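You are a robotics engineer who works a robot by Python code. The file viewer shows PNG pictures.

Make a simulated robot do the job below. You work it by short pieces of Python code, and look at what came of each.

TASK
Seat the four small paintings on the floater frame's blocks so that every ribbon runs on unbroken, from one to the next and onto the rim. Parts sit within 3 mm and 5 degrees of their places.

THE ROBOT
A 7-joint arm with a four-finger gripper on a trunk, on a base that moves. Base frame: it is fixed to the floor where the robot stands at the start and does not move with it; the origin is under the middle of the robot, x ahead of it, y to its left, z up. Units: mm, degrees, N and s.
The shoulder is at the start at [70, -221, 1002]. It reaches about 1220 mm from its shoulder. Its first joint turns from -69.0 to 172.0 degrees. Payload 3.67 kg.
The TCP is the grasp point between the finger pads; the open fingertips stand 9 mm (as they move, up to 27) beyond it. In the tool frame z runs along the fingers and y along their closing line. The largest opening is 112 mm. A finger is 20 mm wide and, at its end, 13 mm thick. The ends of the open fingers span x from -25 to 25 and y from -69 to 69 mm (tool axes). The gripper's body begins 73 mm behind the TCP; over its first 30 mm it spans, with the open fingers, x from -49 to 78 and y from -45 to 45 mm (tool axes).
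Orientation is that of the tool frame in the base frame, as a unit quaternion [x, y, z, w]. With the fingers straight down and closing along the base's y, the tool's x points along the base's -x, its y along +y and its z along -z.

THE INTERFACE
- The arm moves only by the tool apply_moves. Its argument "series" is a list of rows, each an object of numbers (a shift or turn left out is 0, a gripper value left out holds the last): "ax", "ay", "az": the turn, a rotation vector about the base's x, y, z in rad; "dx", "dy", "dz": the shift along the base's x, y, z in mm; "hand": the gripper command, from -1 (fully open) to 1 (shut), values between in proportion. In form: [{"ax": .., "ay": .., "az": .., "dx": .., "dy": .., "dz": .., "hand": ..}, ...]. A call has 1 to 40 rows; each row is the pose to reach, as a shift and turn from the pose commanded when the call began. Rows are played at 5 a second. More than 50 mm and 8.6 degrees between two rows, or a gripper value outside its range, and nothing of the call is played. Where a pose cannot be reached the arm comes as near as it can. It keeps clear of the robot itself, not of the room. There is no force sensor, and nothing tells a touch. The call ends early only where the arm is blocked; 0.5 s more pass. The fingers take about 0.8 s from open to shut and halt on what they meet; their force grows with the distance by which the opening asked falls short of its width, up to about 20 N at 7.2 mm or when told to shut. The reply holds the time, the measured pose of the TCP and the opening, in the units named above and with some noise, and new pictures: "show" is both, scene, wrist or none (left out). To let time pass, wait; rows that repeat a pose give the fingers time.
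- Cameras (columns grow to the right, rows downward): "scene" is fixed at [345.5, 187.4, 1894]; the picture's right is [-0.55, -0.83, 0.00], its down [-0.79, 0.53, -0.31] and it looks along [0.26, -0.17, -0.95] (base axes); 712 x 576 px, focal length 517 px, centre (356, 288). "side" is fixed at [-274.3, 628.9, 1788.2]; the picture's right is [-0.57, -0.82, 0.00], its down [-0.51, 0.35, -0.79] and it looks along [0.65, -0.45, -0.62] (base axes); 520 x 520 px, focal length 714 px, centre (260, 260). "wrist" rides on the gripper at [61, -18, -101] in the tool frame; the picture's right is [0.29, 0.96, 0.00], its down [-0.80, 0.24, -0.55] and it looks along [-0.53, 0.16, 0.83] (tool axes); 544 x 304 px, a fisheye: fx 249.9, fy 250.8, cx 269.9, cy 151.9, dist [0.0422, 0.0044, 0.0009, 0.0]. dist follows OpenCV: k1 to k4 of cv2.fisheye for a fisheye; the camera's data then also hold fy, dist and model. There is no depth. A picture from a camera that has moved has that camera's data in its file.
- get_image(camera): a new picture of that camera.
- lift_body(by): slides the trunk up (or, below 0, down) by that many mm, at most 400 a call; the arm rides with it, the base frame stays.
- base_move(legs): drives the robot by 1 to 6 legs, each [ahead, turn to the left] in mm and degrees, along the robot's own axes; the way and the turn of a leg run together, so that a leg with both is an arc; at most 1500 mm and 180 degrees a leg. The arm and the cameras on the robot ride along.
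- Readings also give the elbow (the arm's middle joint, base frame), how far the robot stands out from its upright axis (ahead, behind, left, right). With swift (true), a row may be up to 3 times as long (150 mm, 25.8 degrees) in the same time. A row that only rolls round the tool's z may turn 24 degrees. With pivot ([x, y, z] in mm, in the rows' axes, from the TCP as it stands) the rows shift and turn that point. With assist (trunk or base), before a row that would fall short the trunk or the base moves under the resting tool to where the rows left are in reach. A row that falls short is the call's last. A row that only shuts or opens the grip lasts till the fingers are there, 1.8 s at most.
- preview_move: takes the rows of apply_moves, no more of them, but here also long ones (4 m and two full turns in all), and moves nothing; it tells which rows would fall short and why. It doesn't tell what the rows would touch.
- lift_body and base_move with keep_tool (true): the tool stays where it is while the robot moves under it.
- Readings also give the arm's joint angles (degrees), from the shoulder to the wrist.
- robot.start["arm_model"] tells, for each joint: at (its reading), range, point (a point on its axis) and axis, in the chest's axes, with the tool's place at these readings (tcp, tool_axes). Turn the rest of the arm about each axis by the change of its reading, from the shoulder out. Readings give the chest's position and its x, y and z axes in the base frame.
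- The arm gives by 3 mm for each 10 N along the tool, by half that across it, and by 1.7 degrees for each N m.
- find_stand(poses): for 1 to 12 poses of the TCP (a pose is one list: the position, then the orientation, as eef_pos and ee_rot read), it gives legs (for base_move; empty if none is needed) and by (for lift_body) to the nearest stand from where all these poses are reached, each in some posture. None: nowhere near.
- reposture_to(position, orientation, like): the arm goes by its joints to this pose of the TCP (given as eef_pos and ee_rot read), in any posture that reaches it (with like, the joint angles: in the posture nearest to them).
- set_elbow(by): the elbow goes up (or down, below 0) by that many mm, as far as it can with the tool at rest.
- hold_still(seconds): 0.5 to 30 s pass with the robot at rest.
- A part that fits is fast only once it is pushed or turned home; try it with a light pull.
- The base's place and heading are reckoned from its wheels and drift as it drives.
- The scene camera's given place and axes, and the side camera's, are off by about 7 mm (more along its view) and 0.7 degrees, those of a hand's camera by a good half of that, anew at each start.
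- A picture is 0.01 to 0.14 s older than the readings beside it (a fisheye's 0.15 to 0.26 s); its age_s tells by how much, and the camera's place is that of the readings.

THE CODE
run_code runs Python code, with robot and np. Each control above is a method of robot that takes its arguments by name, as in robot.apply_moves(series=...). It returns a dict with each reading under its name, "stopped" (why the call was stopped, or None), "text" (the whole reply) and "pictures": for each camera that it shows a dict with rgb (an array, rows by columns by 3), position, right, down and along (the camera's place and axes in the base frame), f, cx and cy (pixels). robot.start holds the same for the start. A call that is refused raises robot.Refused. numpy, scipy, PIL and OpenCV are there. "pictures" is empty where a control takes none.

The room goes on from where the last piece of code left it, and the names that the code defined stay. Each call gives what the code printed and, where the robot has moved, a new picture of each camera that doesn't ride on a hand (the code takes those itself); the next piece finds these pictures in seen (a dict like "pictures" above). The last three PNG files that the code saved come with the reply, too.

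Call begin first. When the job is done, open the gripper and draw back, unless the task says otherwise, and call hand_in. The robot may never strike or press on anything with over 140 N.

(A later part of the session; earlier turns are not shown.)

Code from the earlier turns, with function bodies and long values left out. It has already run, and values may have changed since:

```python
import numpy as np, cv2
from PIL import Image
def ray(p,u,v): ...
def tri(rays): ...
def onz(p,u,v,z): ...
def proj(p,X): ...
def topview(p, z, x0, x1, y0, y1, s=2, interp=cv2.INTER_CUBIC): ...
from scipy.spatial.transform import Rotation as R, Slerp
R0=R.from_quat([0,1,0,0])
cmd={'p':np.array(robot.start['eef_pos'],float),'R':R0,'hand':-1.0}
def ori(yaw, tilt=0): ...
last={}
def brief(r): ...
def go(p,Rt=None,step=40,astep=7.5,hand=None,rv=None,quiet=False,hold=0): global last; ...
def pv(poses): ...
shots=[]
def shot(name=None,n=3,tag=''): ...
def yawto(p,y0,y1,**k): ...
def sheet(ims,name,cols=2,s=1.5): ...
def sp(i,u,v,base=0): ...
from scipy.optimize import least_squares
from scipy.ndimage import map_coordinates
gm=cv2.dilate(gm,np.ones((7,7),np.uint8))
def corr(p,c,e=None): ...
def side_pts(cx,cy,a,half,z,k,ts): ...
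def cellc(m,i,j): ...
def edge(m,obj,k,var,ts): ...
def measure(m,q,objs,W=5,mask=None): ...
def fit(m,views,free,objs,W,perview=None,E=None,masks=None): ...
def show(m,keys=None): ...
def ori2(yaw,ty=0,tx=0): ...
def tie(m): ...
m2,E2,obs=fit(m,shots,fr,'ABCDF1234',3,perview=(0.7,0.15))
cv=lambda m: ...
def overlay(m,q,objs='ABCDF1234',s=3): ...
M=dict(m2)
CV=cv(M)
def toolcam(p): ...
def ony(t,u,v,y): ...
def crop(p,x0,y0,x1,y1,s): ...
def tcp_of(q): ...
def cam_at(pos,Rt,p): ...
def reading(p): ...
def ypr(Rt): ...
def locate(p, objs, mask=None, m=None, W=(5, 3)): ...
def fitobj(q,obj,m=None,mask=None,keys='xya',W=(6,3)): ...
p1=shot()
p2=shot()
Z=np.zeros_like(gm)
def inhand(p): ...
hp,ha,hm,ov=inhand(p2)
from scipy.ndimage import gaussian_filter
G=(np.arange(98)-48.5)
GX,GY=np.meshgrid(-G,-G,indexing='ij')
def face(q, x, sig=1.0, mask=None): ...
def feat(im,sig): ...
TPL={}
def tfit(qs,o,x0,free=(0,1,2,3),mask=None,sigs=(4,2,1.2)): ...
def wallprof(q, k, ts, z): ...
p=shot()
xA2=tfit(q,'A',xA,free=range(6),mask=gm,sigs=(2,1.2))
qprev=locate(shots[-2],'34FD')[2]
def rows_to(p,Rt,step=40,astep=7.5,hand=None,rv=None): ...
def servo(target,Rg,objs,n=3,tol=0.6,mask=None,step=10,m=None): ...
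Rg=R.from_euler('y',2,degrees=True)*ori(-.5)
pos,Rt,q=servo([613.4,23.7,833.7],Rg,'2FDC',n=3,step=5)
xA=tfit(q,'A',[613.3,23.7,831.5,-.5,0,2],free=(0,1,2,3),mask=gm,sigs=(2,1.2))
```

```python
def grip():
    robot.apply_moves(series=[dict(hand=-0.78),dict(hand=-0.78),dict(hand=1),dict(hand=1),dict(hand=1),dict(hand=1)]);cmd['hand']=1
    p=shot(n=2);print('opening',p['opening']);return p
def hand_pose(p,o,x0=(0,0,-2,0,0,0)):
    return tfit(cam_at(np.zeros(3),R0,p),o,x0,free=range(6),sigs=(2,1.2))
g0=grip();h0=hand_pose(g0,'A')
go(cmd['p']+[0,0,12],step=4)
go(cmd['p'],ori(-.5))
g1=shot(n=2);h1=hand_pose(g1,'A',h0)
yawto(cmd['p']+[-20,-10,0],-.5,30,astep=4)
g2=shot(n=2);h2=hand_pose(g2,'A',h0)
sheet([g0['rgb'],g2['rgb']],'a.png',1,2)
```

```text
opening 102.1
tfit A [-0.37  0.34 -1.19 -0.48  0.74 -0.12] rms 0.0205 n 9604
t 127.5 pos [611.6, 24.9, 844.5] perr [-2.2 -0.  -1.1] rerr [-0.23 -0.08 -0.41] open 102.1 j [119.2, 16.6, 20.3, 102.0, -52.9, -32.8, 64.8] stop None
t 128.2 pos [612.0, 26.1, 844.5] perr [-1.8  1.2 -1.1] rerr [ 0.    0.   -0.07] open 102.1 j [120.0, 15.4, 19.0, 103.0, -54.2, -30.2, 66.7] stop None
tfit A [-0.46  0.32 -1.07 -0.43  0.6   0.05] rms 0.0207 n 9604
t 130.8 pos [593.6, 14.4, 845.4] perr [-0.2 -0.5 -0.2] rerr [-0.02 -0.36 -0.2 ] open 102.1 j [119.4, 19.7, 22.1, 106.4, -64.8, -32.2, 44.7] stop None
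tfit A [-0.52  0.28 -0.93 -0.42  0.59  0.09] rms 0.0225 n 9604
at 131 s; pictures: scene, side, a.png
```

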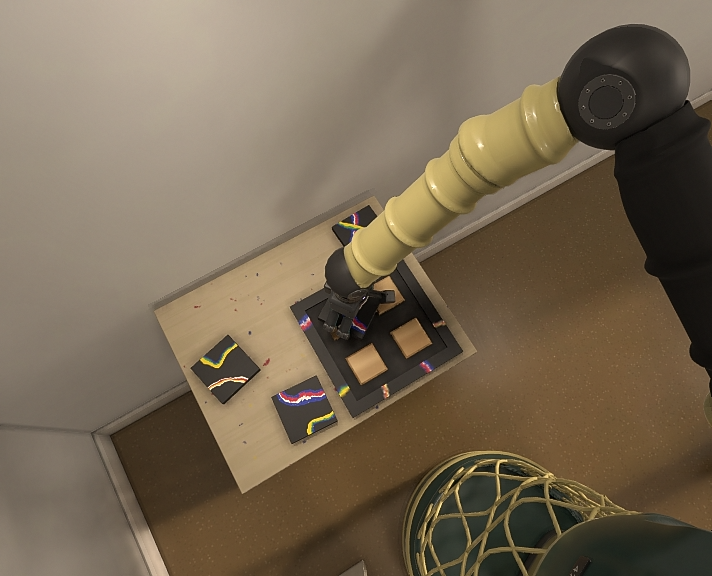

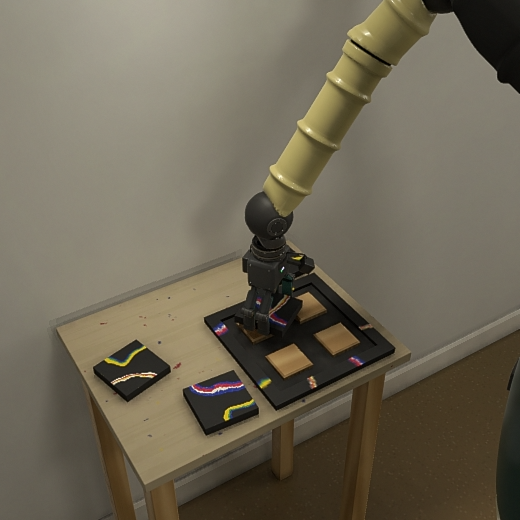

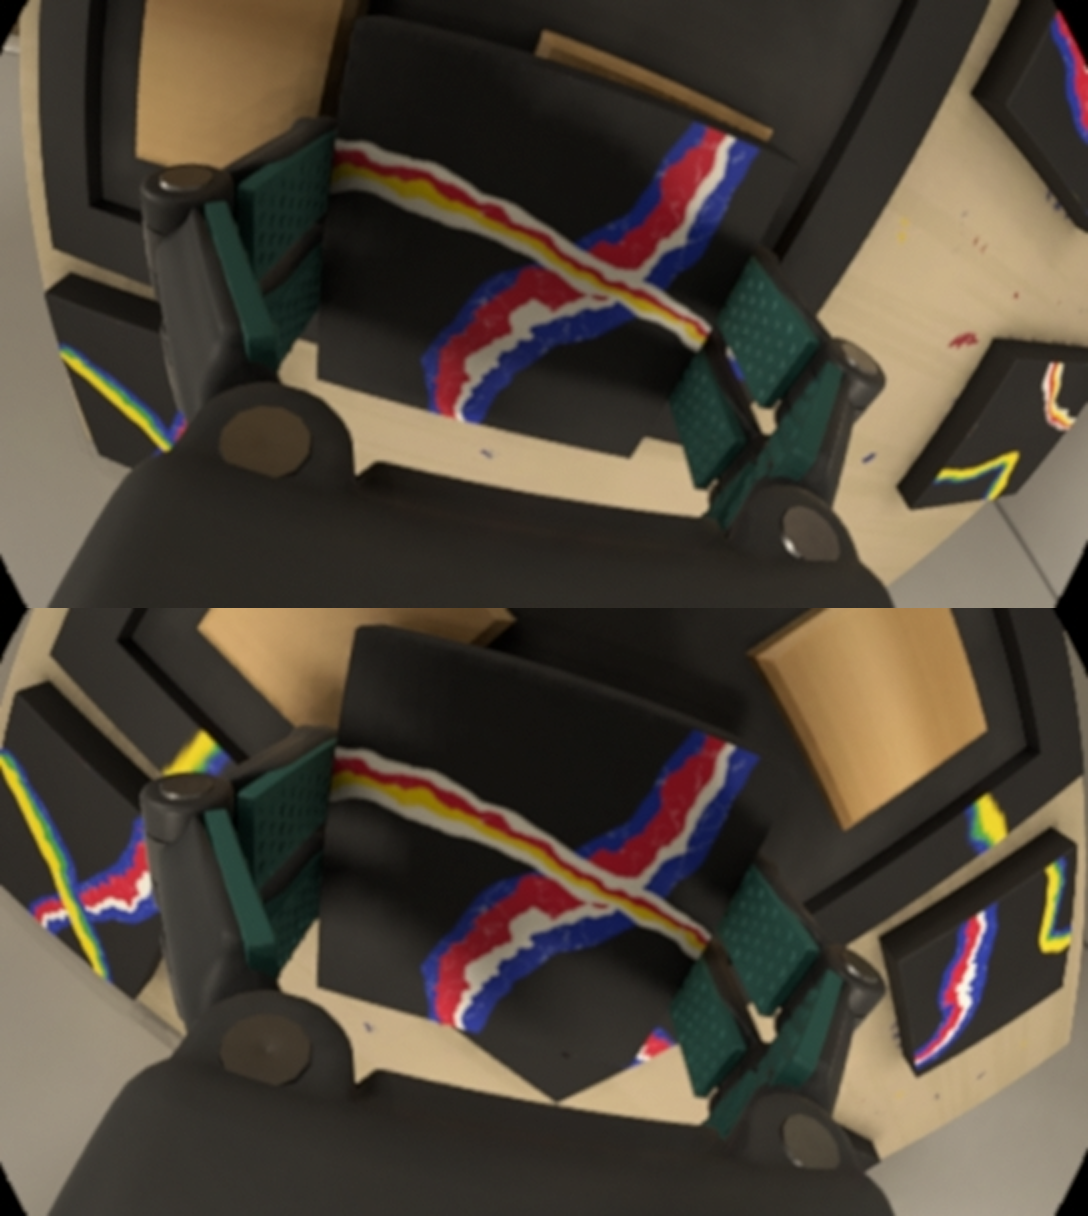

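```python
TPL0=dict(TPL)
q0=cam_at(np.zeros(3),R0,p2)
TPL['A']=face(q0,np.array([-.3,.35,-4.45,0,0,0]))[0]
hand_pose(g2,'A',h0)
c=cellc(M,-1,-1)
yawto([540,-20,847],30,100,astep=4)
print(last['opening'])
yawto([c[0],c[1],847],100,176.4,astep=4)
g3=shot(n=2);h3=hand_pose(g3,'A',h0)
pos,Rt,q=locate(g3,'123FD',hm);print(pos,ypr(Rt))
Image.fromarray(overlay(M,q,'1234FD')).save('a.png')
```

```text
tfit A [-0.74  0.05 -0.69 -0.09  1.87 -0.5 ] rms 0.0096 n 9604
t 135.4 pos [538.4, -18.8, 847.2] perr [-1.6  1.2  0.2] rerr [ 0.57 -0.03 -0.34] open 102.1 j [119.7, 27.5, 25.2, 115.3, -79.9, -35.4, -13.3] stop None
102.1
t 139.7 pos [471.6, -59.1, 847.0] perr [-1.4  0.9  0. ] rerr [ 0.35  0.33 -0.3 ] open 102.1 j [121.8, 31.5, 22.9, 125.1, -91.7, -35.3, -78.9] stop None
tfit A [-0.48  0.18 -1.08 -0.31  1.3  -0.8 ] rms 0.0132 n 9604
locate: edges [('3', 0, 12), ('3', 1, 7), ('3', 3, 2), ('F', 1, 5), ('F', 3, 10), ('D', 3, 8)] med 0.1 corr [ 1.52  0.41 -0.2   0.04  0.01 -0.02]
[473.42757353 -58.9525108  846.56549015] [176.00557848  -0.36690214  -0.42615333]
at 140 s; pictures: scene, side, a.png
```

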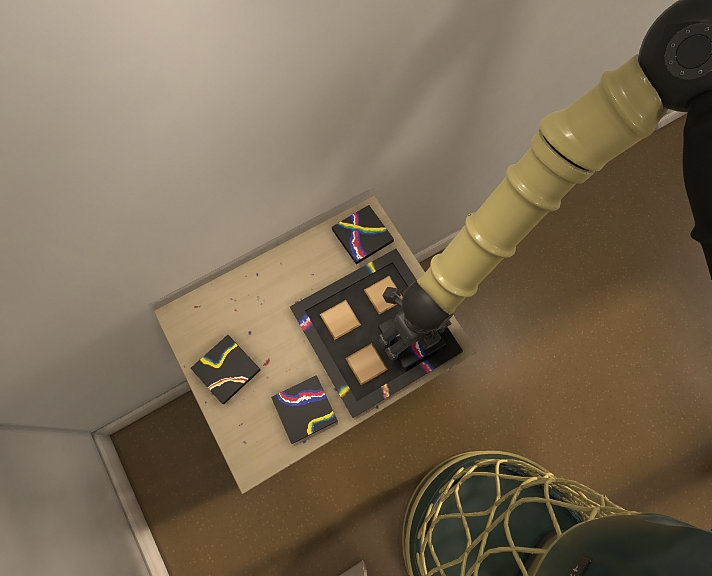

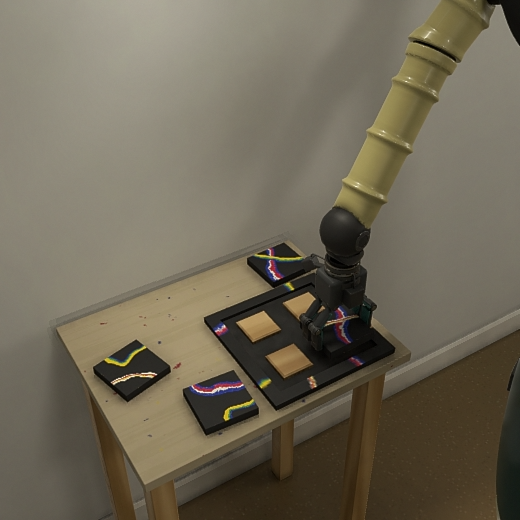

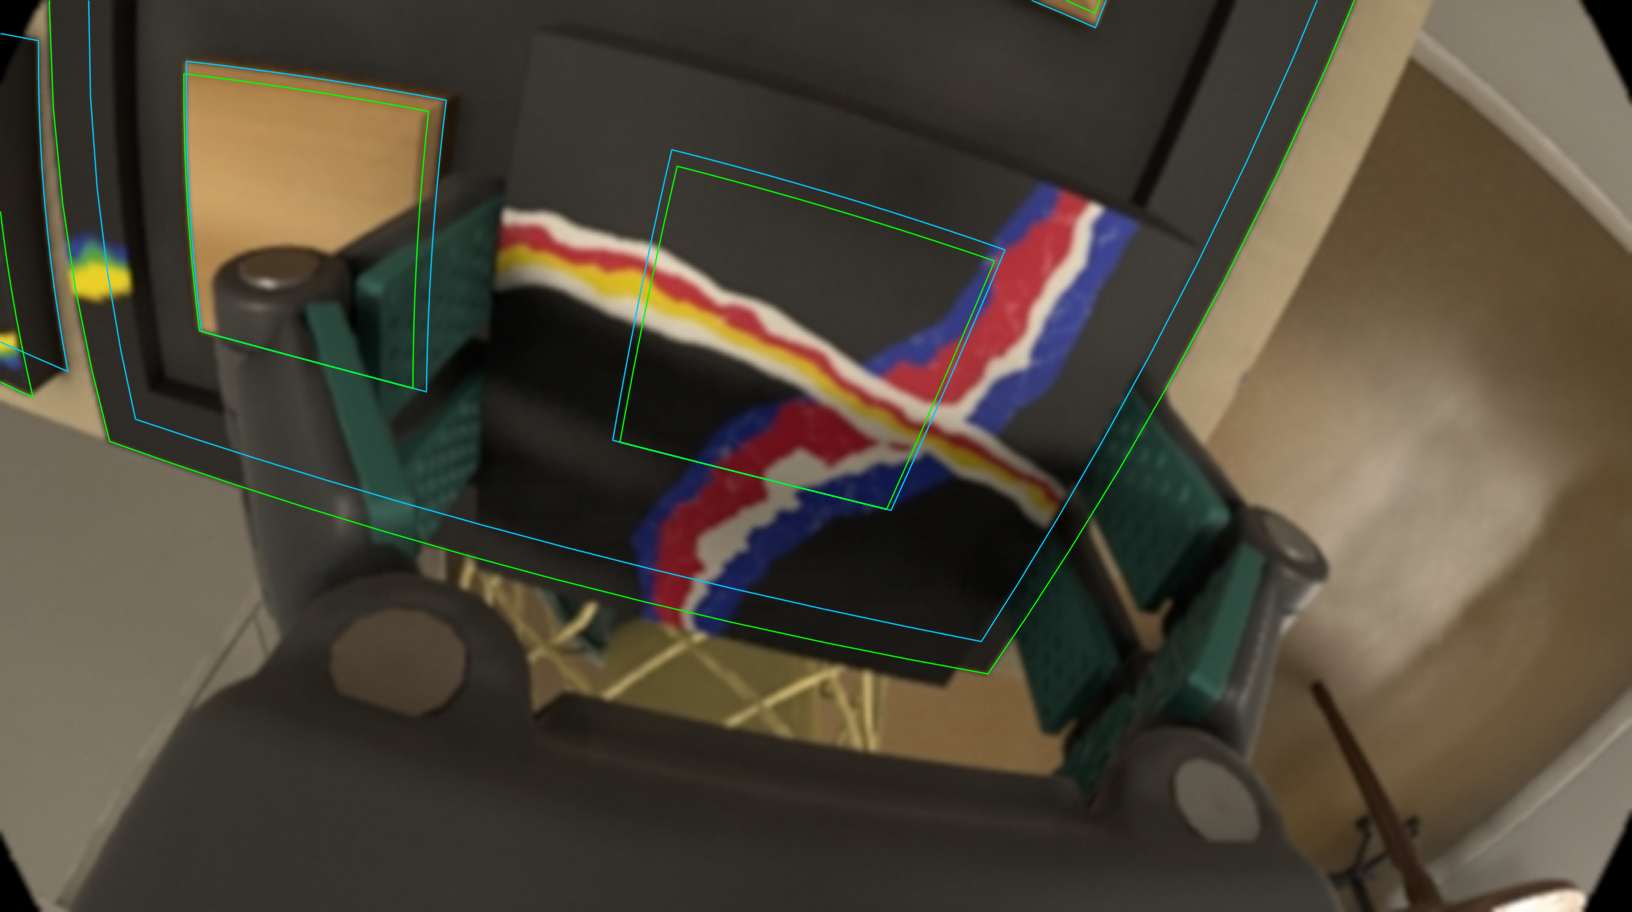

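```python
FA=-3.55
def place_pose(cell,ztop,yaw,h,tilt=1.0):
    Rh=R.from_euler('ZYX',[h[3],h[5]*tilt,h[4]*tilt],degrees=True)
    Rw=R.from_euler('z',yaw,degrees=True)*Rh.inv()
    return np.r_[cell,ztop]-Rw.apply(h[:3]),Rw*R0
hA=np.array([-.6,.1,-.9,-.15,1.5,-.6])
t,Rg=place_pose(c,835.5,180+FA,hA,.7);print(t,ypr(Rg))
pos,Rt,q=servo(t,Rg,'123FD',n=4,tol=.5,mask=hm,step=4)
hand_pose(shots[-1],'A',hA)
t,Rg=place_pose(c,829,180+FA,hA,.7)
go(cmd['p']+[0,0,t[2]-pos[2]],step=1.5)
p=shot(n=2);pos,Rt,q=locate(p,'123FD',hm);print(pos.round(1),ypr(Rt).round(2),'target',t.round(1));hand_pose(p,'A',hA)
Image.fromarray(overlay(M,q,'123FD')).save('a.png')
```

```text
[472.37317403 -59.90521447 836.39722905] [176.59228228   0.42267685  -1.0489254 ]
locate: edges [('3', 0, 12), ('3', 1, 7), ('3', 3, 2), ('F', 1, 4), ('F', 3, 10), ('D', 3, 8)] med 0.09 corr [ 1.52  0.45 -0.13  0.04  0.   -0.01]
 at [473.5 -59.  846.6] [176.    -0.37  -0.43] err [ -1.1  -0.9 -10.2]
locate: edges [('3', 0, 12), ('3', 1, 7), ('3', 3, 2), ('F', 1, 6), ('F', 2, 6), ('F', 3, 9), ('D', 3, 5)] med 0.18 corr [ 0.55  0.51 -0.23  0.02 -0.01 -0.01]
 at [471.7 -60.2 836.3] [176.53   0.58  -1.02] err [0.6 0.3 0.1]
locate: edges [('3', 0, 12), ('3', 1, 7), ('3', 3, 2), ('F', 1, 6), ('F', 2, 6), ('F', 3, 9), ('D', 3, 5)] med 0.18 corr [ 0.62  0.46 -0.25  0.02 -0.01 -0.01]
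 at [471.8 -60.2 836.3] [176.53   0.58  -1.02] err [0.6 0.3 0.1]
locate: edges [('3', 0, 11), ('3', 1, 7), ('F', 1, 6), ('F', 2, 5), ('F', 3, 9), ('D', 3, 6)] med 0.09 corr [ 0.39  0.65 -0.41 -0.   -0.02  0.02]
 at [472.7 -59.5 837. ] [176.59   0.56  -0.99] err [-0.4 -0.4 -0.6]
tfit A [-0.5   0.16 -1.02 -0.28  1.33 -0.77] rms 0.0131 n 9604
t 146.4 pos [470.8, -61.3, 830.3] perr [-2.3 -0.9  0.5] rerr [ 0.28 -0.11 -0.51] open 102.1 j [119.8, 31.3, 22.6, 124.9, -96.7, -34.3, -75.3] stop None
locate: edges [('3', 0, 10), ('3', 1, 7), ('F', 3, 9)] med 0.04 corr [ 1.06  1.07 -0.5   0.01  0.   -0.01]
[472.3 -59.7 829.9] [176.57   0.53  -0.89] target [472.4 -59.9 829.9]
tfit A [-0.51  0.16 -1.01 -0.29  1.32 -0.8 ] rms 0.013 n 9604
at 147 s; pictures: scene, side, a.png
```

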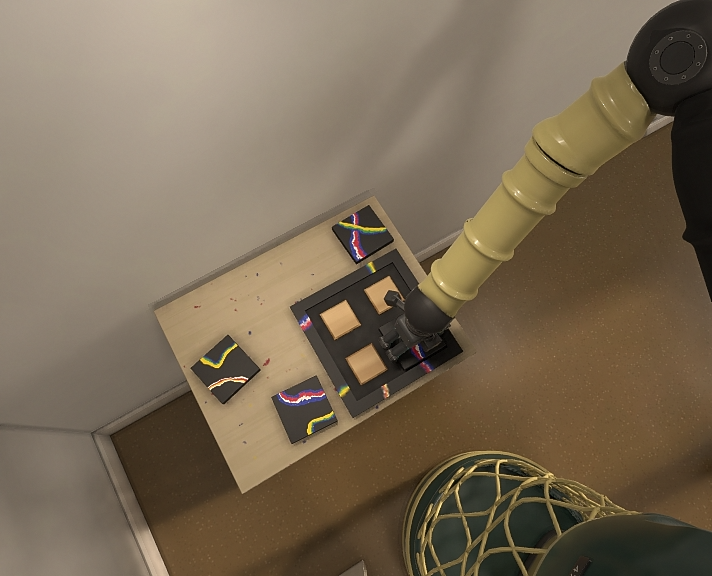

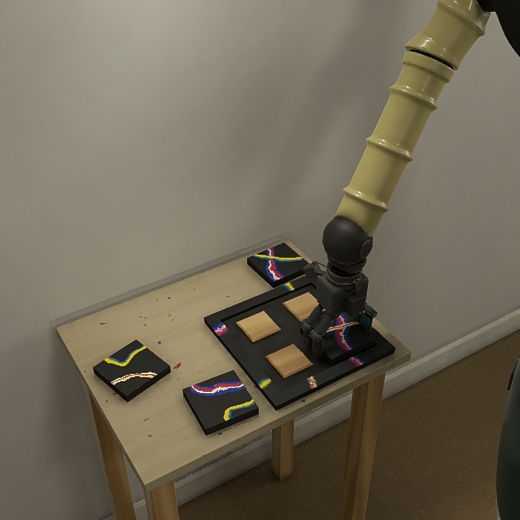

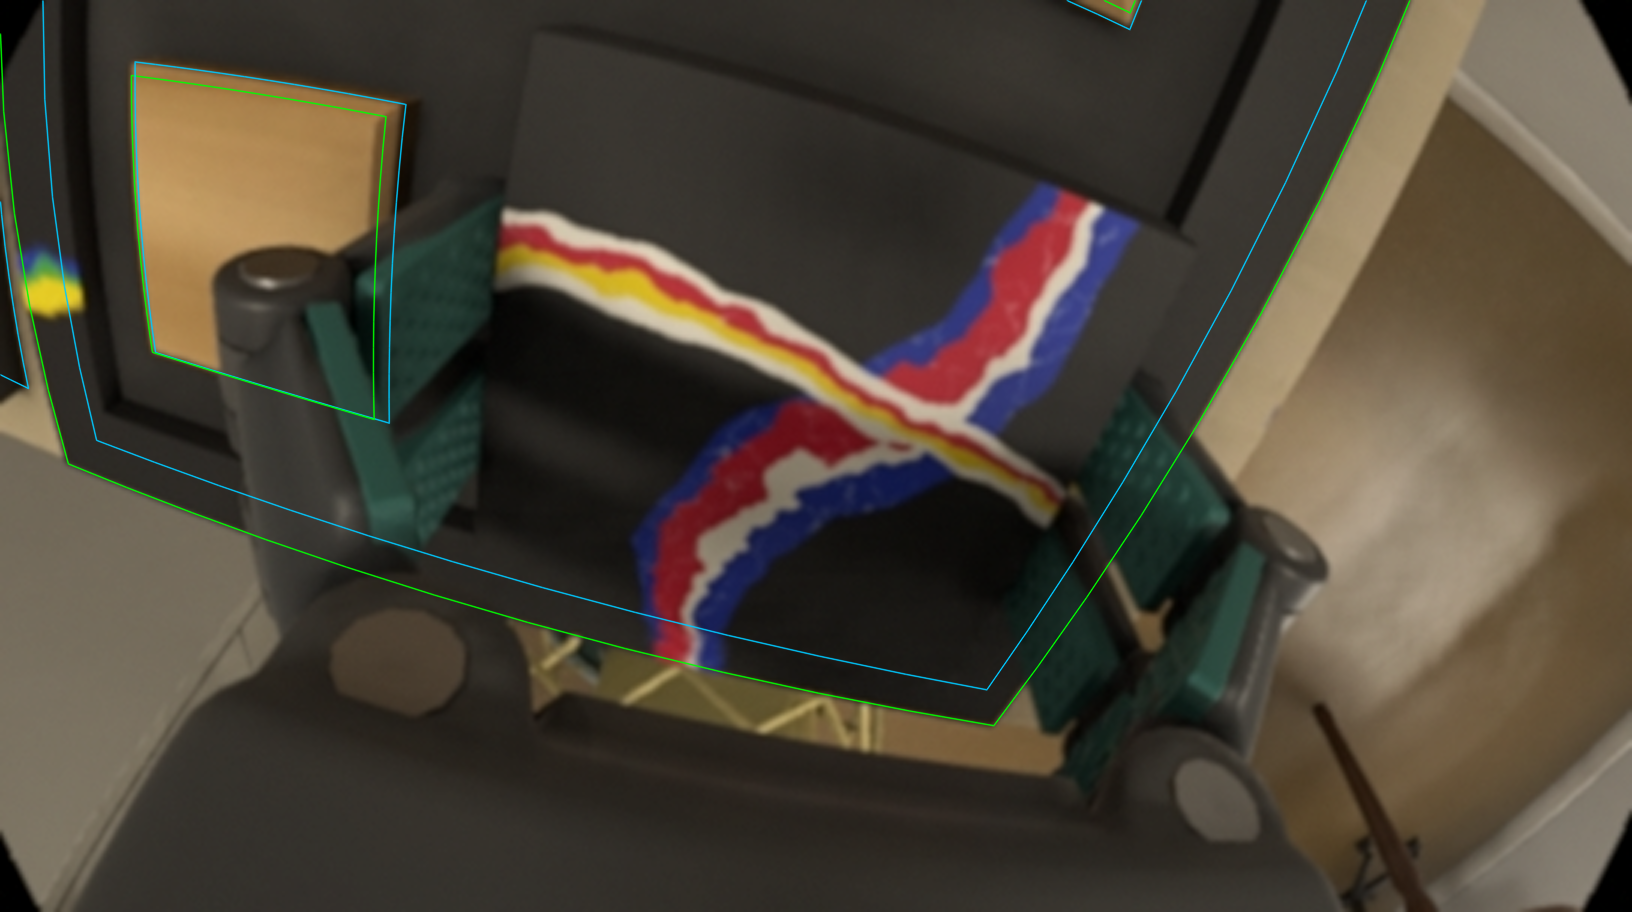

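```python
go(cmd['p']+[0,0,-3.3],step=1.2)
p=shot(n=2);pos,Rt,q=locate(p,'123FD',hm);print(pos.round(1),ypr(Rt).round(2));h=hand_pose(p,'A',hA)
assert abs(h[2]-hA[2])<1
go(cmd['p'],hand=-1,hold=4)
go(cmd['p']+[0,0,40],step=10)
p=shot(n=2);pos,Rt,q=locate(p,'123FD')
xA=tfit(q,'A',[c[0],c[1],823,176.4,0,0],free=range(6),mask=gm,sigs=(2,1.2));print('cell',c)
Image.fromarray(overlay(M,q,'123FD')).save('a.png')
```

```text
t 147.8 pos [470.8, -59.3, 828.9] perr [-2.3  1.1  2.4] rerr [-0.17  0.36 -0.28] open 102.1 j [119.6, 30.9, 22.6, 124.5, -95.5, -34.5, -76.5] stop None
locate: edges [('3', 0, 10), ('3', 1, 6), ('F', 2, 2), ('F', 3, 9)] med 0.07 corr [ 1.52  0.15 -0.97 -0.01 -0.   -0.02]
[472.5 -59.5 828.3] [176.77   0.3   -0.35]
tfit A [-0.4   0.2  -1.22 -0.33  1.3  -0.71] rms 0.0136 n 9604
t 149.7 pos [472.1, -60.5, 826.1] perr [-1.  -0.1 -0.4] rerr [ 0.17  0.13 -0.16] open 111.9 j [119.5, 31.1, 22.5, 124.6, -96.5, -34.2, -75.8] stop None
t 151.0 pos [473.1, -61.3, 867.1] perr [ 0.  -0.9  0.6] rerr [ 0.17  0.13 -0.16] open 111.9 j [124.2, 32.2, 22.8, 126.5, -91.3, -35.9, -79.8] stop None
locate: edges [('3', 0, 12), ('3', 1, 9), ('3', 3, 3), ('F', 1, 7), ('F', 2, 7), ('F', 3, 11), ('D', 2, 4), ('D', 3, 12)] med 0.13 corr [ 0.23 -0.    0.23  0.05  0.03 -0.04]
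tfit A [473.3  -60.13 821.89 176.58  -0.63  -0.61] rms 0.0149 n 9604
cell [472.97377302 -60.02463341]
at 152 s; pictures: scene, side, a.png
```

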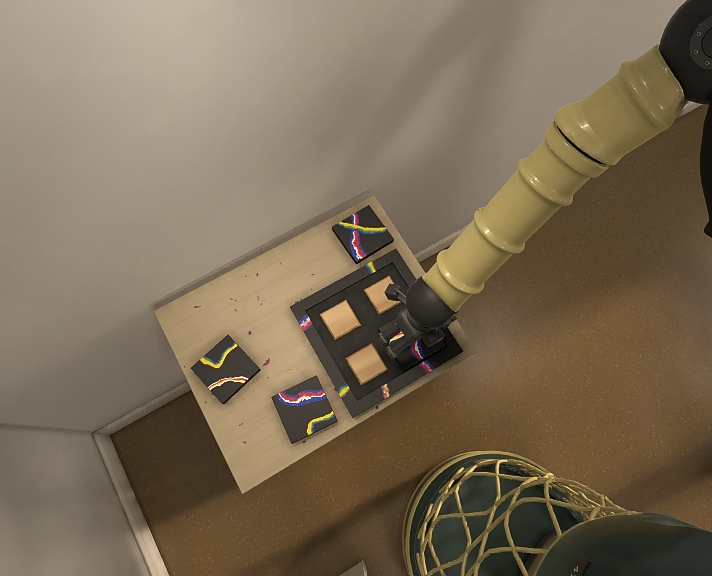

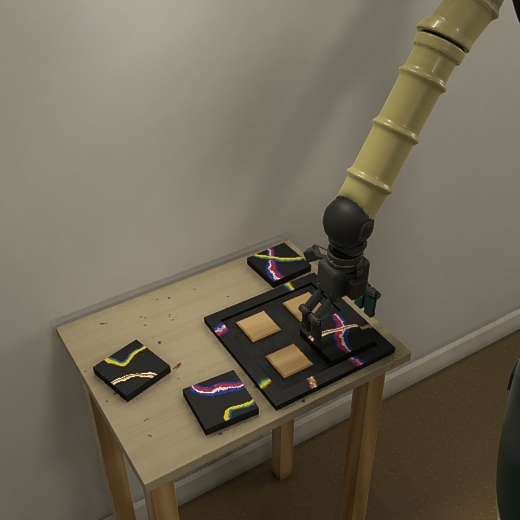

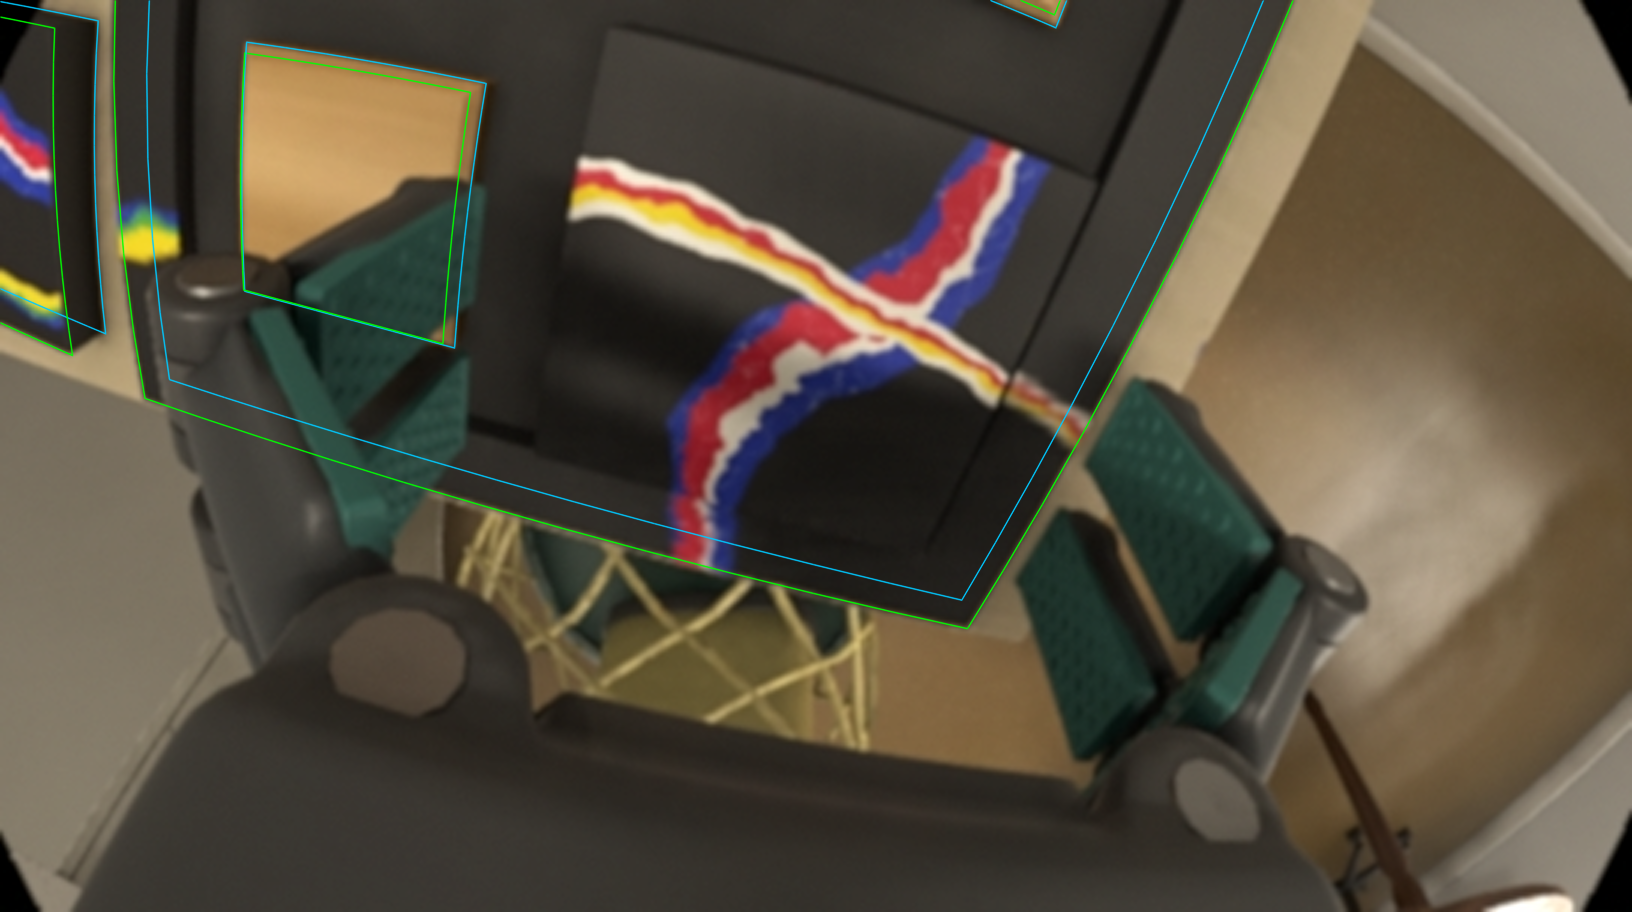

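```python
placed={'A':xA}
go(cmd['p']+[0,0,20])
yawto([M['Dx'],M['Dy'],870],176.4,M['Da'],astep=8)
pos,Rt,q=servo([M['Dx'],M['Dy'],838],M['Da'],'DCF13',n=3,tol=1)
mm=fitobj(q,'D')
pos,Rt,q=servo([mm['Dx'],mm['Dy'],819],mm['Da'],'DCF13',n=4,step=5,m=mm)
Image.fromarray(overlay(mm,q,'DF')).save('a.png')
```

```text
t 152.2 pos [471.7, -62.2, 889.5] perr [-1.4 -1.8  3. ] rerr [ 0.17  0.13 -0.16] open 111.9 j [126.5, 33.2, 23.2, 127.5, -88.9, -37.3, -81.8] stop None
t 157.5 pos [472.7, 205.9, 869.3] perr [-1.7 -0.4 -0.7] rerr [-0.65  0.51  0.34] open 111.9 j [122.1, -2.7, 28.5, 106.0, -50.8, -29.9, 92.4] stop None
locate: edges [('D', 0, 10), ('D', 1, 8), ('D', 3, 4), ('C', 2, 7), ('C', 3, 4), ('3', 2, 12), ('3', 3, 5)] med 0.14 corr [ 0.03  0.41  0.22 -0.03  0.01  0.05]
 at [472.8 207.  869.6] [-7.6   0.49 -0.81] err [  1.5  -0.7 -31.6]
locate: edges [('D', 0, 10), ('D', 1, 4), ('C', 2, 4), ('1', 3, 12), ('3', 0, 7), ('3', 2, 12), ('3', 3, 12)] med 0.08 corr [ 0.45  0.12 -0.09  0.01 -0.01  0.18]
 at [474.1 204.7 837.5] [-7.9  -0.03  0.13] err [0.2 1.6 0.5]
locate: edges [('D', 0, 10), ('D', 1, 5), ('C', 2, 4), ('1', 3, 12), ('3', 0, 7), ('3', 2, 11), ('3', 3, 11)] med 0.09 corr [-0.84 -0.   -0.3  -0.03 -0.    0.22]
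 at [474.3 206.2 838.3] [-7.89 -0.01  0.17] err [ 0.   0.1 -0.3]
fit D [(0, 1, 10), (1, 1, 5)] med 0.03 [474.56 206.21  -7.75]
locate: edges [('D', 0, 10), ('D', 1, 5), ('C', 2, 4), ('1', 3, 12), ('3', 0, 7), ('3', 2, 11), ('3', 3, 11)] med 0.08 corr [-0.68 -0.04 -0.35 -0.02  0.01  0.18]
 at [474.5 206.1 838.3] [-7.93 -0.    0.18] err [  0.1   0.1 -19.3]
locate: edges [('D', 0, 8), ('D', 1, 2), ('1', 3, 11), ('3', 0, 11), ('3', 2, 6)] med 0.18 corr [-0.24  0.84 -0.54 -0.01  0.02  0.22]
 at [476.1 206.4 819.2] [-7.83  0.03  0.1 ] err [-1.5 -0.2 -0.2]
locate: edges [('D', 0, 8), ('D', 1, 2), ('1', 3, 11), ('3', 0, 10), ('3', 2, 6)] med 0.18 corr [-0.1  -0.17  0.13 -0.07  0.    0.15]
 at [474.  206.7 819.9] [-7.92  0.06 -0.36] err [ 0.6 -0.5 -0.9]
locate: edges [('D', 0, 8), ('D', 1, 2), ('1', 3, 11), ('3', 0, 11), ('3', 2, 5)] med 0.17 corr [-0.31  0.92 -0.73 -0.02  0.02  0.22]
 at [473.4 205.7 817.6] [-7.83 -0.   -0.32] err [1.1 0.5 1.4]
at 166 s; pictures: scene, side, a.png
```

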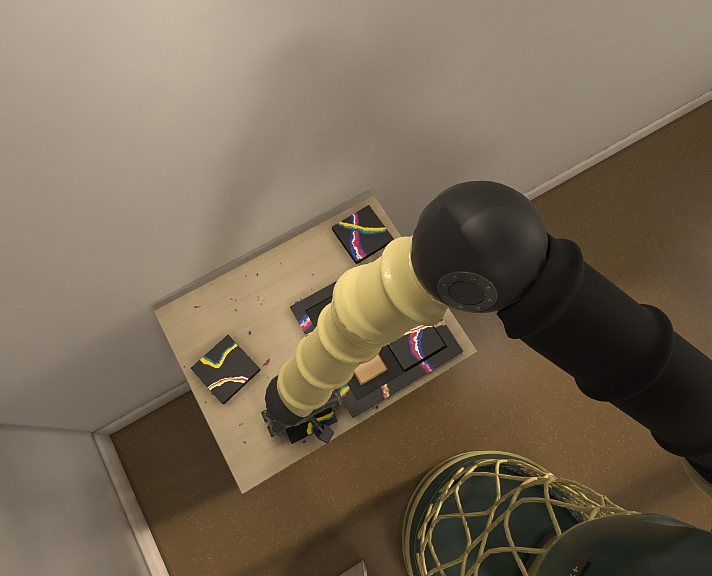

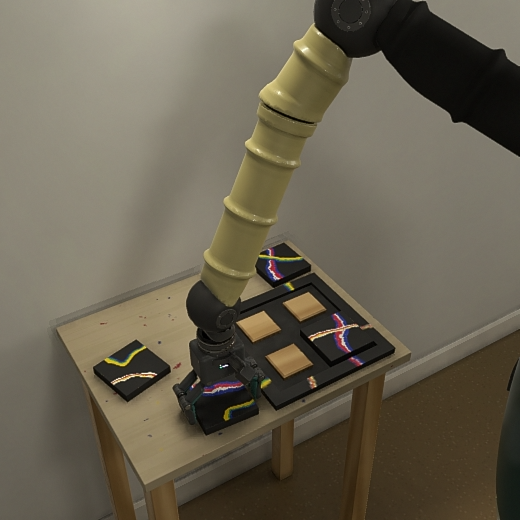

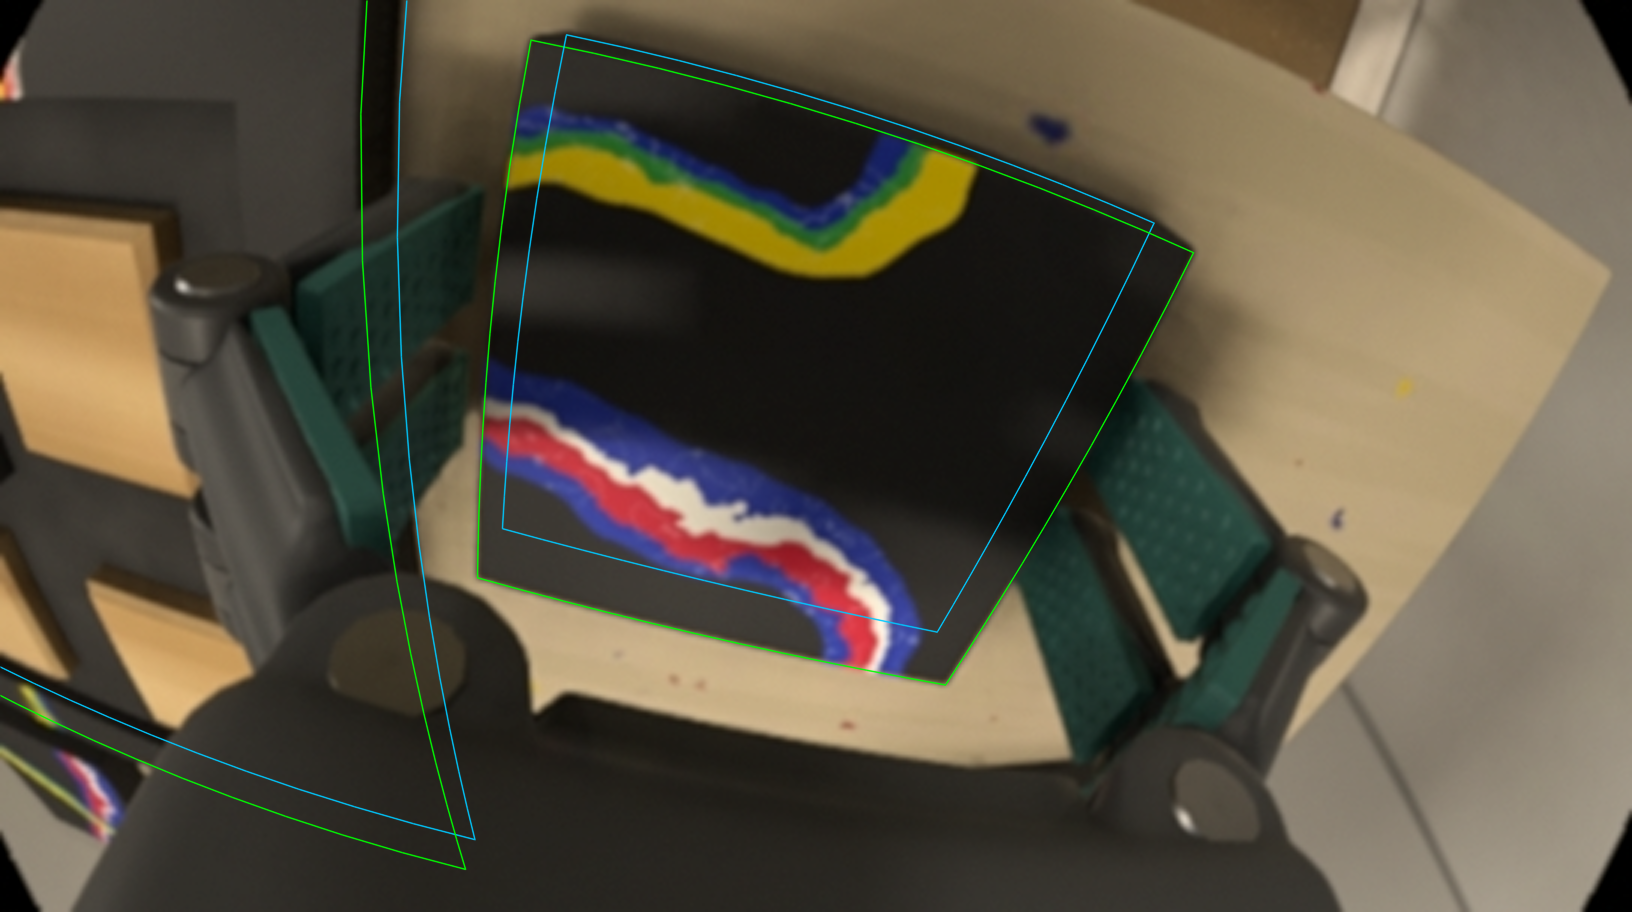

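```python
def inhand(p,z0=-17.5):
    q=cam_at(np.zeros(3),R0,p);m=dict(M);m.update(Ax=0,Ay=0,Aa=0,Az=z0)
    m=fitobj(q,'A',m,Z,'xyaz')
    return np.array([m['Ax'],m['Ay'],m['Az']+M['h'],m['Aa'],0,0]),overlay(m,q,'A',2)
g0=grip()
go(cmd['p']+[0,0,14],step=4)
g1=shot(n=2)
hD,ov=inhand(g1)
TPL['D']=face(cam_at(np.zeros(3),R0,g1),hD)[0]
hand_pose(g0,'D',hD)
go(cmd['p']+[0,0,17],step=6)
g2=shot(n=2);hand_pose(g2,'D',hD);inhand(g2)
Image.fromarray(ov).save('a.png')
```

```text
opening 102.1
t 169.5 pos [475.3, 207.8, 831.5] perr [ 0.   1.2 -1. ] rerr [-0.61  0.39  0.67] open 102.1 j [119.5, -4.8, 25.9, 104.8, -52.3, -25.8, 93.8] stop None
fit A [(0, 1, 10), (1, 1, 5), (3, 1, 3)] med 0.04 [  0.71   0.42  -0.25 -16.64]
tfit D [ 0.72  0.42 -0.61 -0.25 -0.01 -0.02] rms 0.0023 n 9604
t 171.1 pos [475.0, 205.9, 850.2] perr [-0.3 -0.7  0.7] rerr [-0.6   0.5   0.44] open 102.1 j [120.7, -3.7, 27.1, 105.6, -52.4, -27.2, 93.8] stop None
tfit D [ 0.71  0.42 -0.6  -0.25  0.01  0.01] rms 0.002 n 9604
fit A [(0, 1, 9), (1, 1, 6), (2, 0, 3), (3, 1, 3)] med 0.12 [  0.33   0.31  -0.08 -16.4 ]
at 172 s; pictures: scene, side, a.png
```

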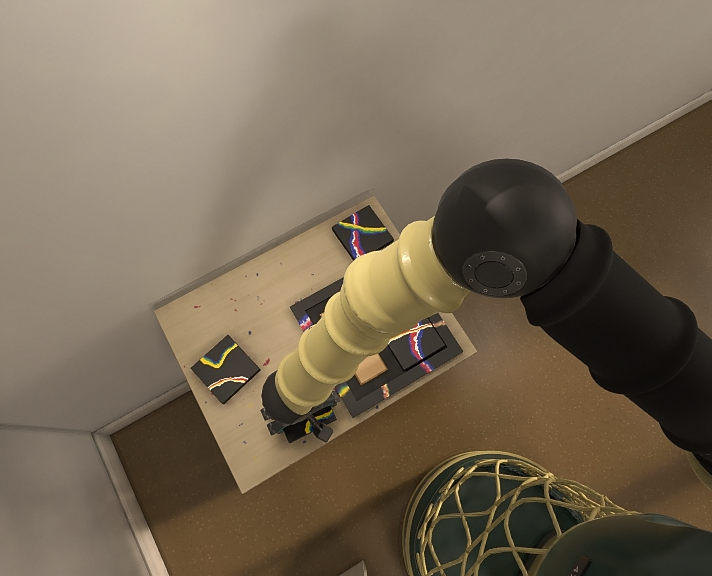

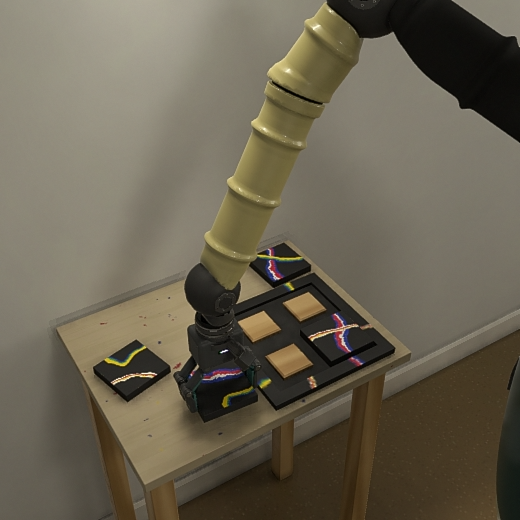

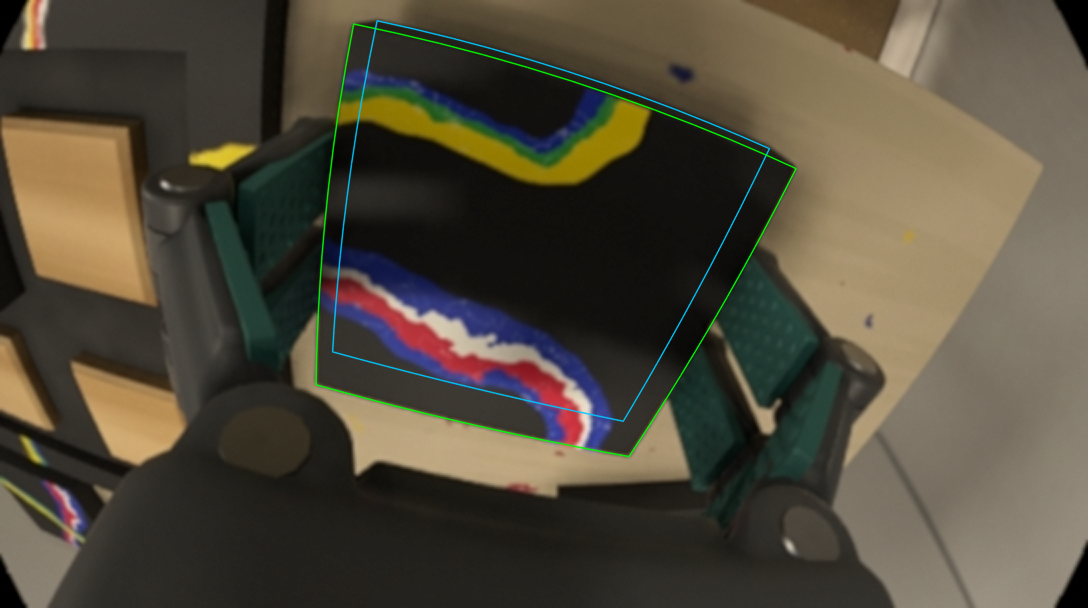

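```python
hD=np.array([.5,.35,-.5,-.15,0,0])
c=cellc(M,1,-1)
def held():
    assert 100<last['opening']<104,'lost'
go([570,70,849],ori(60),rv=(ori(60)*cmd['R'].inv()).as_rotvec(),astep=4,step=12);held()
yawto([c[0],c[1],849],60,180+FA,astep=4,step=12);held()
p=shot(n=2);h=hand_pose(p,'D',hD)
t,Rg=place_pose(c,836,180+FA,hD);print(t,ypr(Rg))
pos,Rt,q=servo(t,Rg,'13FB',n=4,tol=.6,mask=hm,step=4)
Image.fromarray(overlay(M,q,'123FB')).save('a.png')
```

```text
t 175.6 pos [569.7, 68.1, 847.8] perr [-0.3 -1.9 -1.2] rerr [-0.65 -0.24  0.  ] open 102.1 j [116.4, 19.2, 29.9, 106.1, -70.8, -38.2, 23.0] stop None
t 182.2 pos [582.9, -68.1, 848.7] perr [ 0.3 -1.1 -0.3] rerr [ 0.9  -0.6   0.11] open 102.1 j [116.2, 39.4, 31.2, 112.0, -83.8, -44.3, -97.7] stop None
tfit D [ 1.05  0.57 -1.49 -0.23 -0.35 -1.26] rms 0.019 n 9604
[583.08987167 -66.65942759 836.5       ] [176.6   0.    0. ]
locate: edges [('1', 0, 12), ('1', 1, 7), ('1', 3, 2), ('F', 0, 4), ('F', 1, 12), ('F', 3, 8)] med 0.14 corr [ 0.05 -0.16 -0.18 -0.03  0.01  0.07]
 at [582.9 -67.8 847.9] [176.65   0.49  -0.84] err [  0.2   1.1 -11.4]
locate: edges [('1', 0, 12), ('1', 1, 7), ('F', 0, 4), ('F', 1, 18), ('F', 3, 4)] med 0.12 corr [ 0.21  0.48 -0.4  -0.13 -0.08  0.09]
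 at [582.7 -64.2 836. ] [176.67  -0.14   0.18] err [ 0.4 -2.4  0.5]
locate: edges [('1', 0, 12), ('1', 1, 7), ('F', 0, 4), ('F', 1, 18), ('F', 3, 5)] med 0.13 corr [ 0.37  0.72 -0.54 -0.12 -0.06  0.08]
 at [582.8 -68.2 836.9] [176.68  -0.16   0.18] err [ 0.3  1.5 -0.4]
locate: edges [('1', 0, 12), ('1', 1, 7), ('F', 0, 4), ('F', 1, 18), ('F', 3, 5)] med 0.12 corr [ 0.57  0.37  0.04 -0.15 -0.1   0.03]
 at [582.8 -67.4 836.2] [176.7    0.04  -0.34] err [0.2 0.8 0.3]
at 187 s; pictures: scene, side, a.png
```

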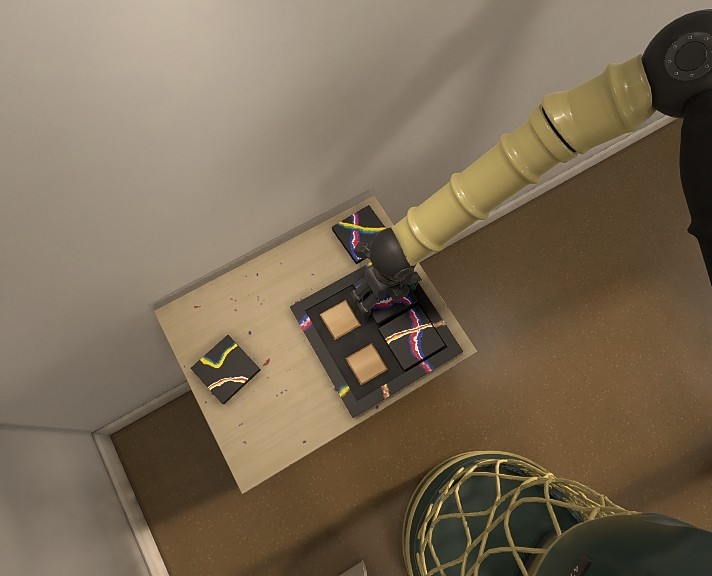

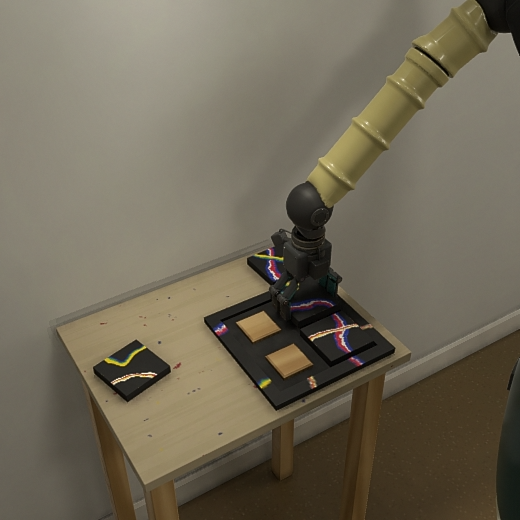

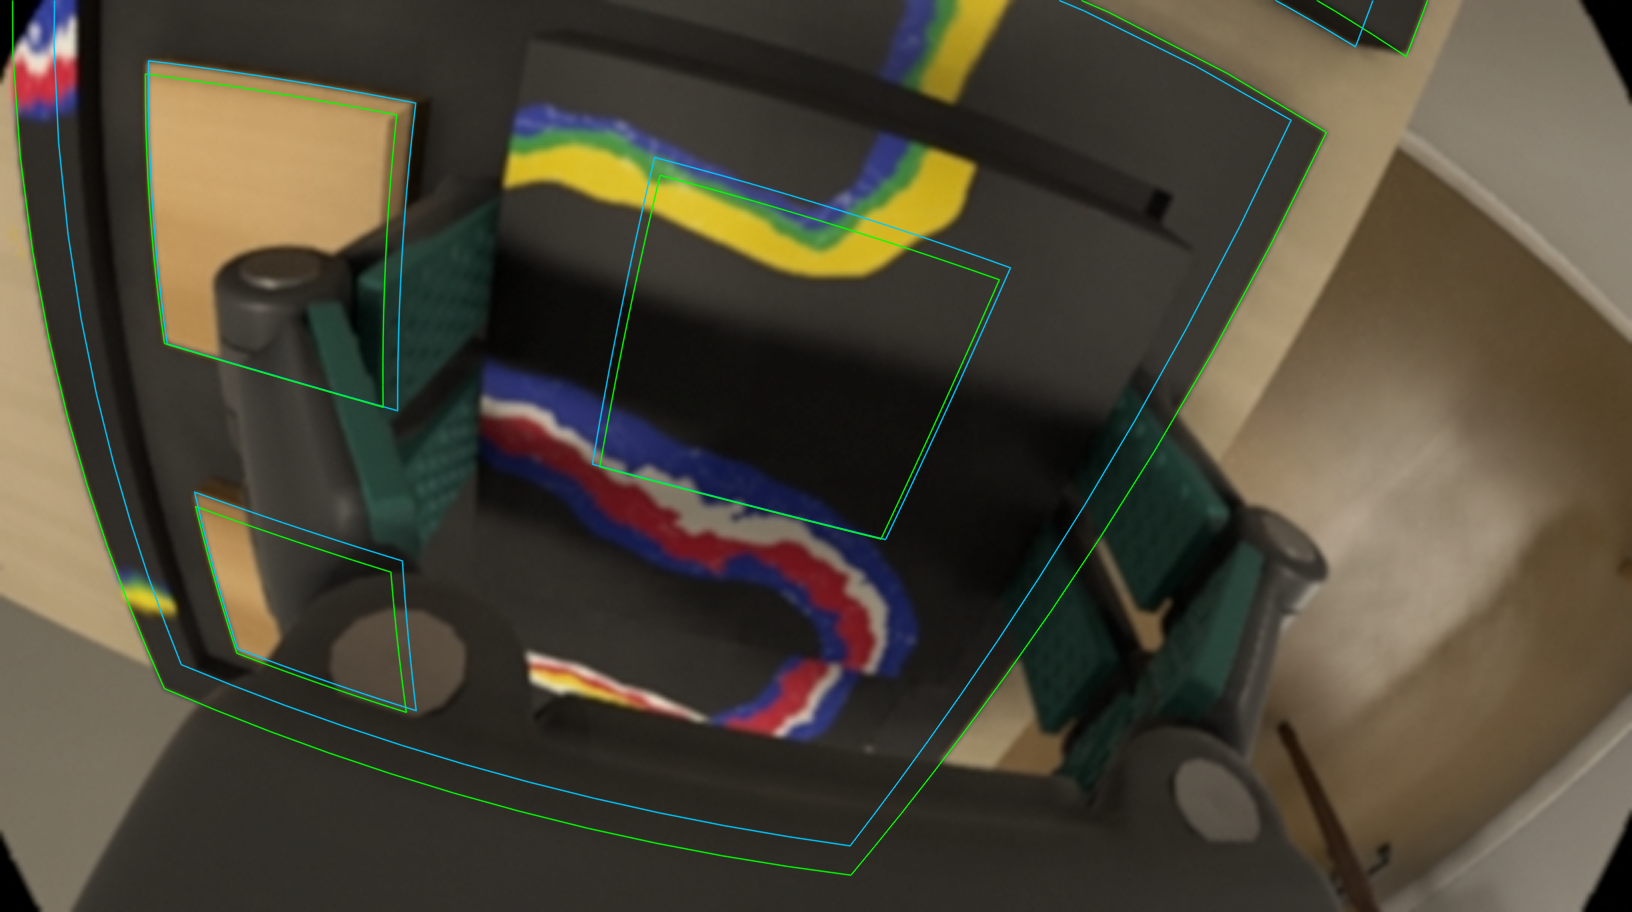

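```python
href=hand_pose(shots[-1],'D',hD)
go(cmd['p']+[0,0.3,830-pos[2]],step=1.5)
p=shot(n=2);pos,Rt,q=locate(p,'13FB',hm);print(pos.round(1),ypr(Rt).round(2),'target',t.round(1));h=hand_pose(p,'D',hD)
assert abs(h[2]-href[2])<.7
go(cmd['p']+[0,0,826.2-pos[2]],step=1.2,hold=2)
p=shot(n=2);pos,Rt,q=locate(p,'13FB',hm);print(pos.round(1),ypr(Rt).round(2));h=hand_pose(p,'D',hD)
assert abs(h[2]-href[2])<.7 and pos[2]<828.5
go(cmd['p'],hand=-1,hold=4)
go(cmd['p']+[0,0,40],step=10)
p=shot(n=2);pos,Rt,q=locate(p,'13FB')
xD=tfit(q,'D',[c[0],c[1],823,176.4,0,0],free=range(6),mask=gm,sigs=(2,1.2));print('cell',c)
Image.fromarray(overlay(M,q,'13F')).save('a.png')
```

```text
tfit D [ 1.04  0.54 -1.42 -0.24 -0.33 -1.05] rms 0.0182 n 9604
t 188.5 pos [582.8, -67.0, 830.8] perr [-0.7 -0.6 -0.8] rerr [ 1.04 -0.21  0.28] open 102.1 j [114.6, 38.3, 30.9, 111.0, -83.9, -43.4, -97.5] stop None
locate: edges [('1', 0, 12), ('1', 1, 6), ('F', 0, 4), ('F', 1, 17), ('F', 3, 4)] med 0.12 corr [-0.14  0.2  -0.42 -0.16 -0.1   0.01]
[583.4 -66.2 831.5] [176.7    0.03  -0.27] target [583.1 -66.7 836.5]
tfit D [ 1.07  0.59 -1.54 -0.23 -0.36 -1.35] rms 0.019 n 9604
t 190.6 pos [582.5, -66.6, 828.5] perr [-1.  -0.2  2.2] rerr [ 0.23 -0.3   0.4 ] open 102.1 j [114.1, 38.0, 31.1, 110.6, -84.2, -43.8, -97.1] stop None
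locate: edges [('1', 0, 12), ('1', 1, 6), ('F', 0, 4), ('F', 1, 13), ('F', 3, 4)] med 0.1 corr [ 0.98  0.77 -0.3  -0.06 -0.11  0.02]
[583.1 -65.9 827.7] [176.6    0.1    0.34]
tfit D [ 1.02  0.54 -1.36 -0.24 -0.3  -1.02] rms 0.018 n 9604
t 192.6 pos [582.1, -66.9, 827.5] perr [-1.4 -0.5  1.2] rerr [ 0.79 -0.67  0.17] open 112.3 j [114.0, 38.2, 30.9, 110.8, -84.8, -43.2, -96.7] stop None
t 193.9 pos [581.4, -66.6, 866.4] perr [-2.1 -0.2  0.1] rerr [ 0.91 -0.67  0.17] open 112.3 j [117.9, 39.6, 31.6, 112.7, -82.3, -46.1, -98.2] stop None
locate: edges [('1', 0, 12), ('1', 1, 9), ('1', 3, 3), ('F', 0, 3), ('F', 1, 10), ('F', 3, 11)] med 0.13 corr [ 0.38  0.1   0.28 -0.01 -0.    0.07]
tfit D [582.25 -67.47 820.29 176.26  -1.41  -2.83] rms 0.0176 n 9604
cell [582.56999453 -66.97915834]
at 194 s; pictures: scene, side, a.png
```

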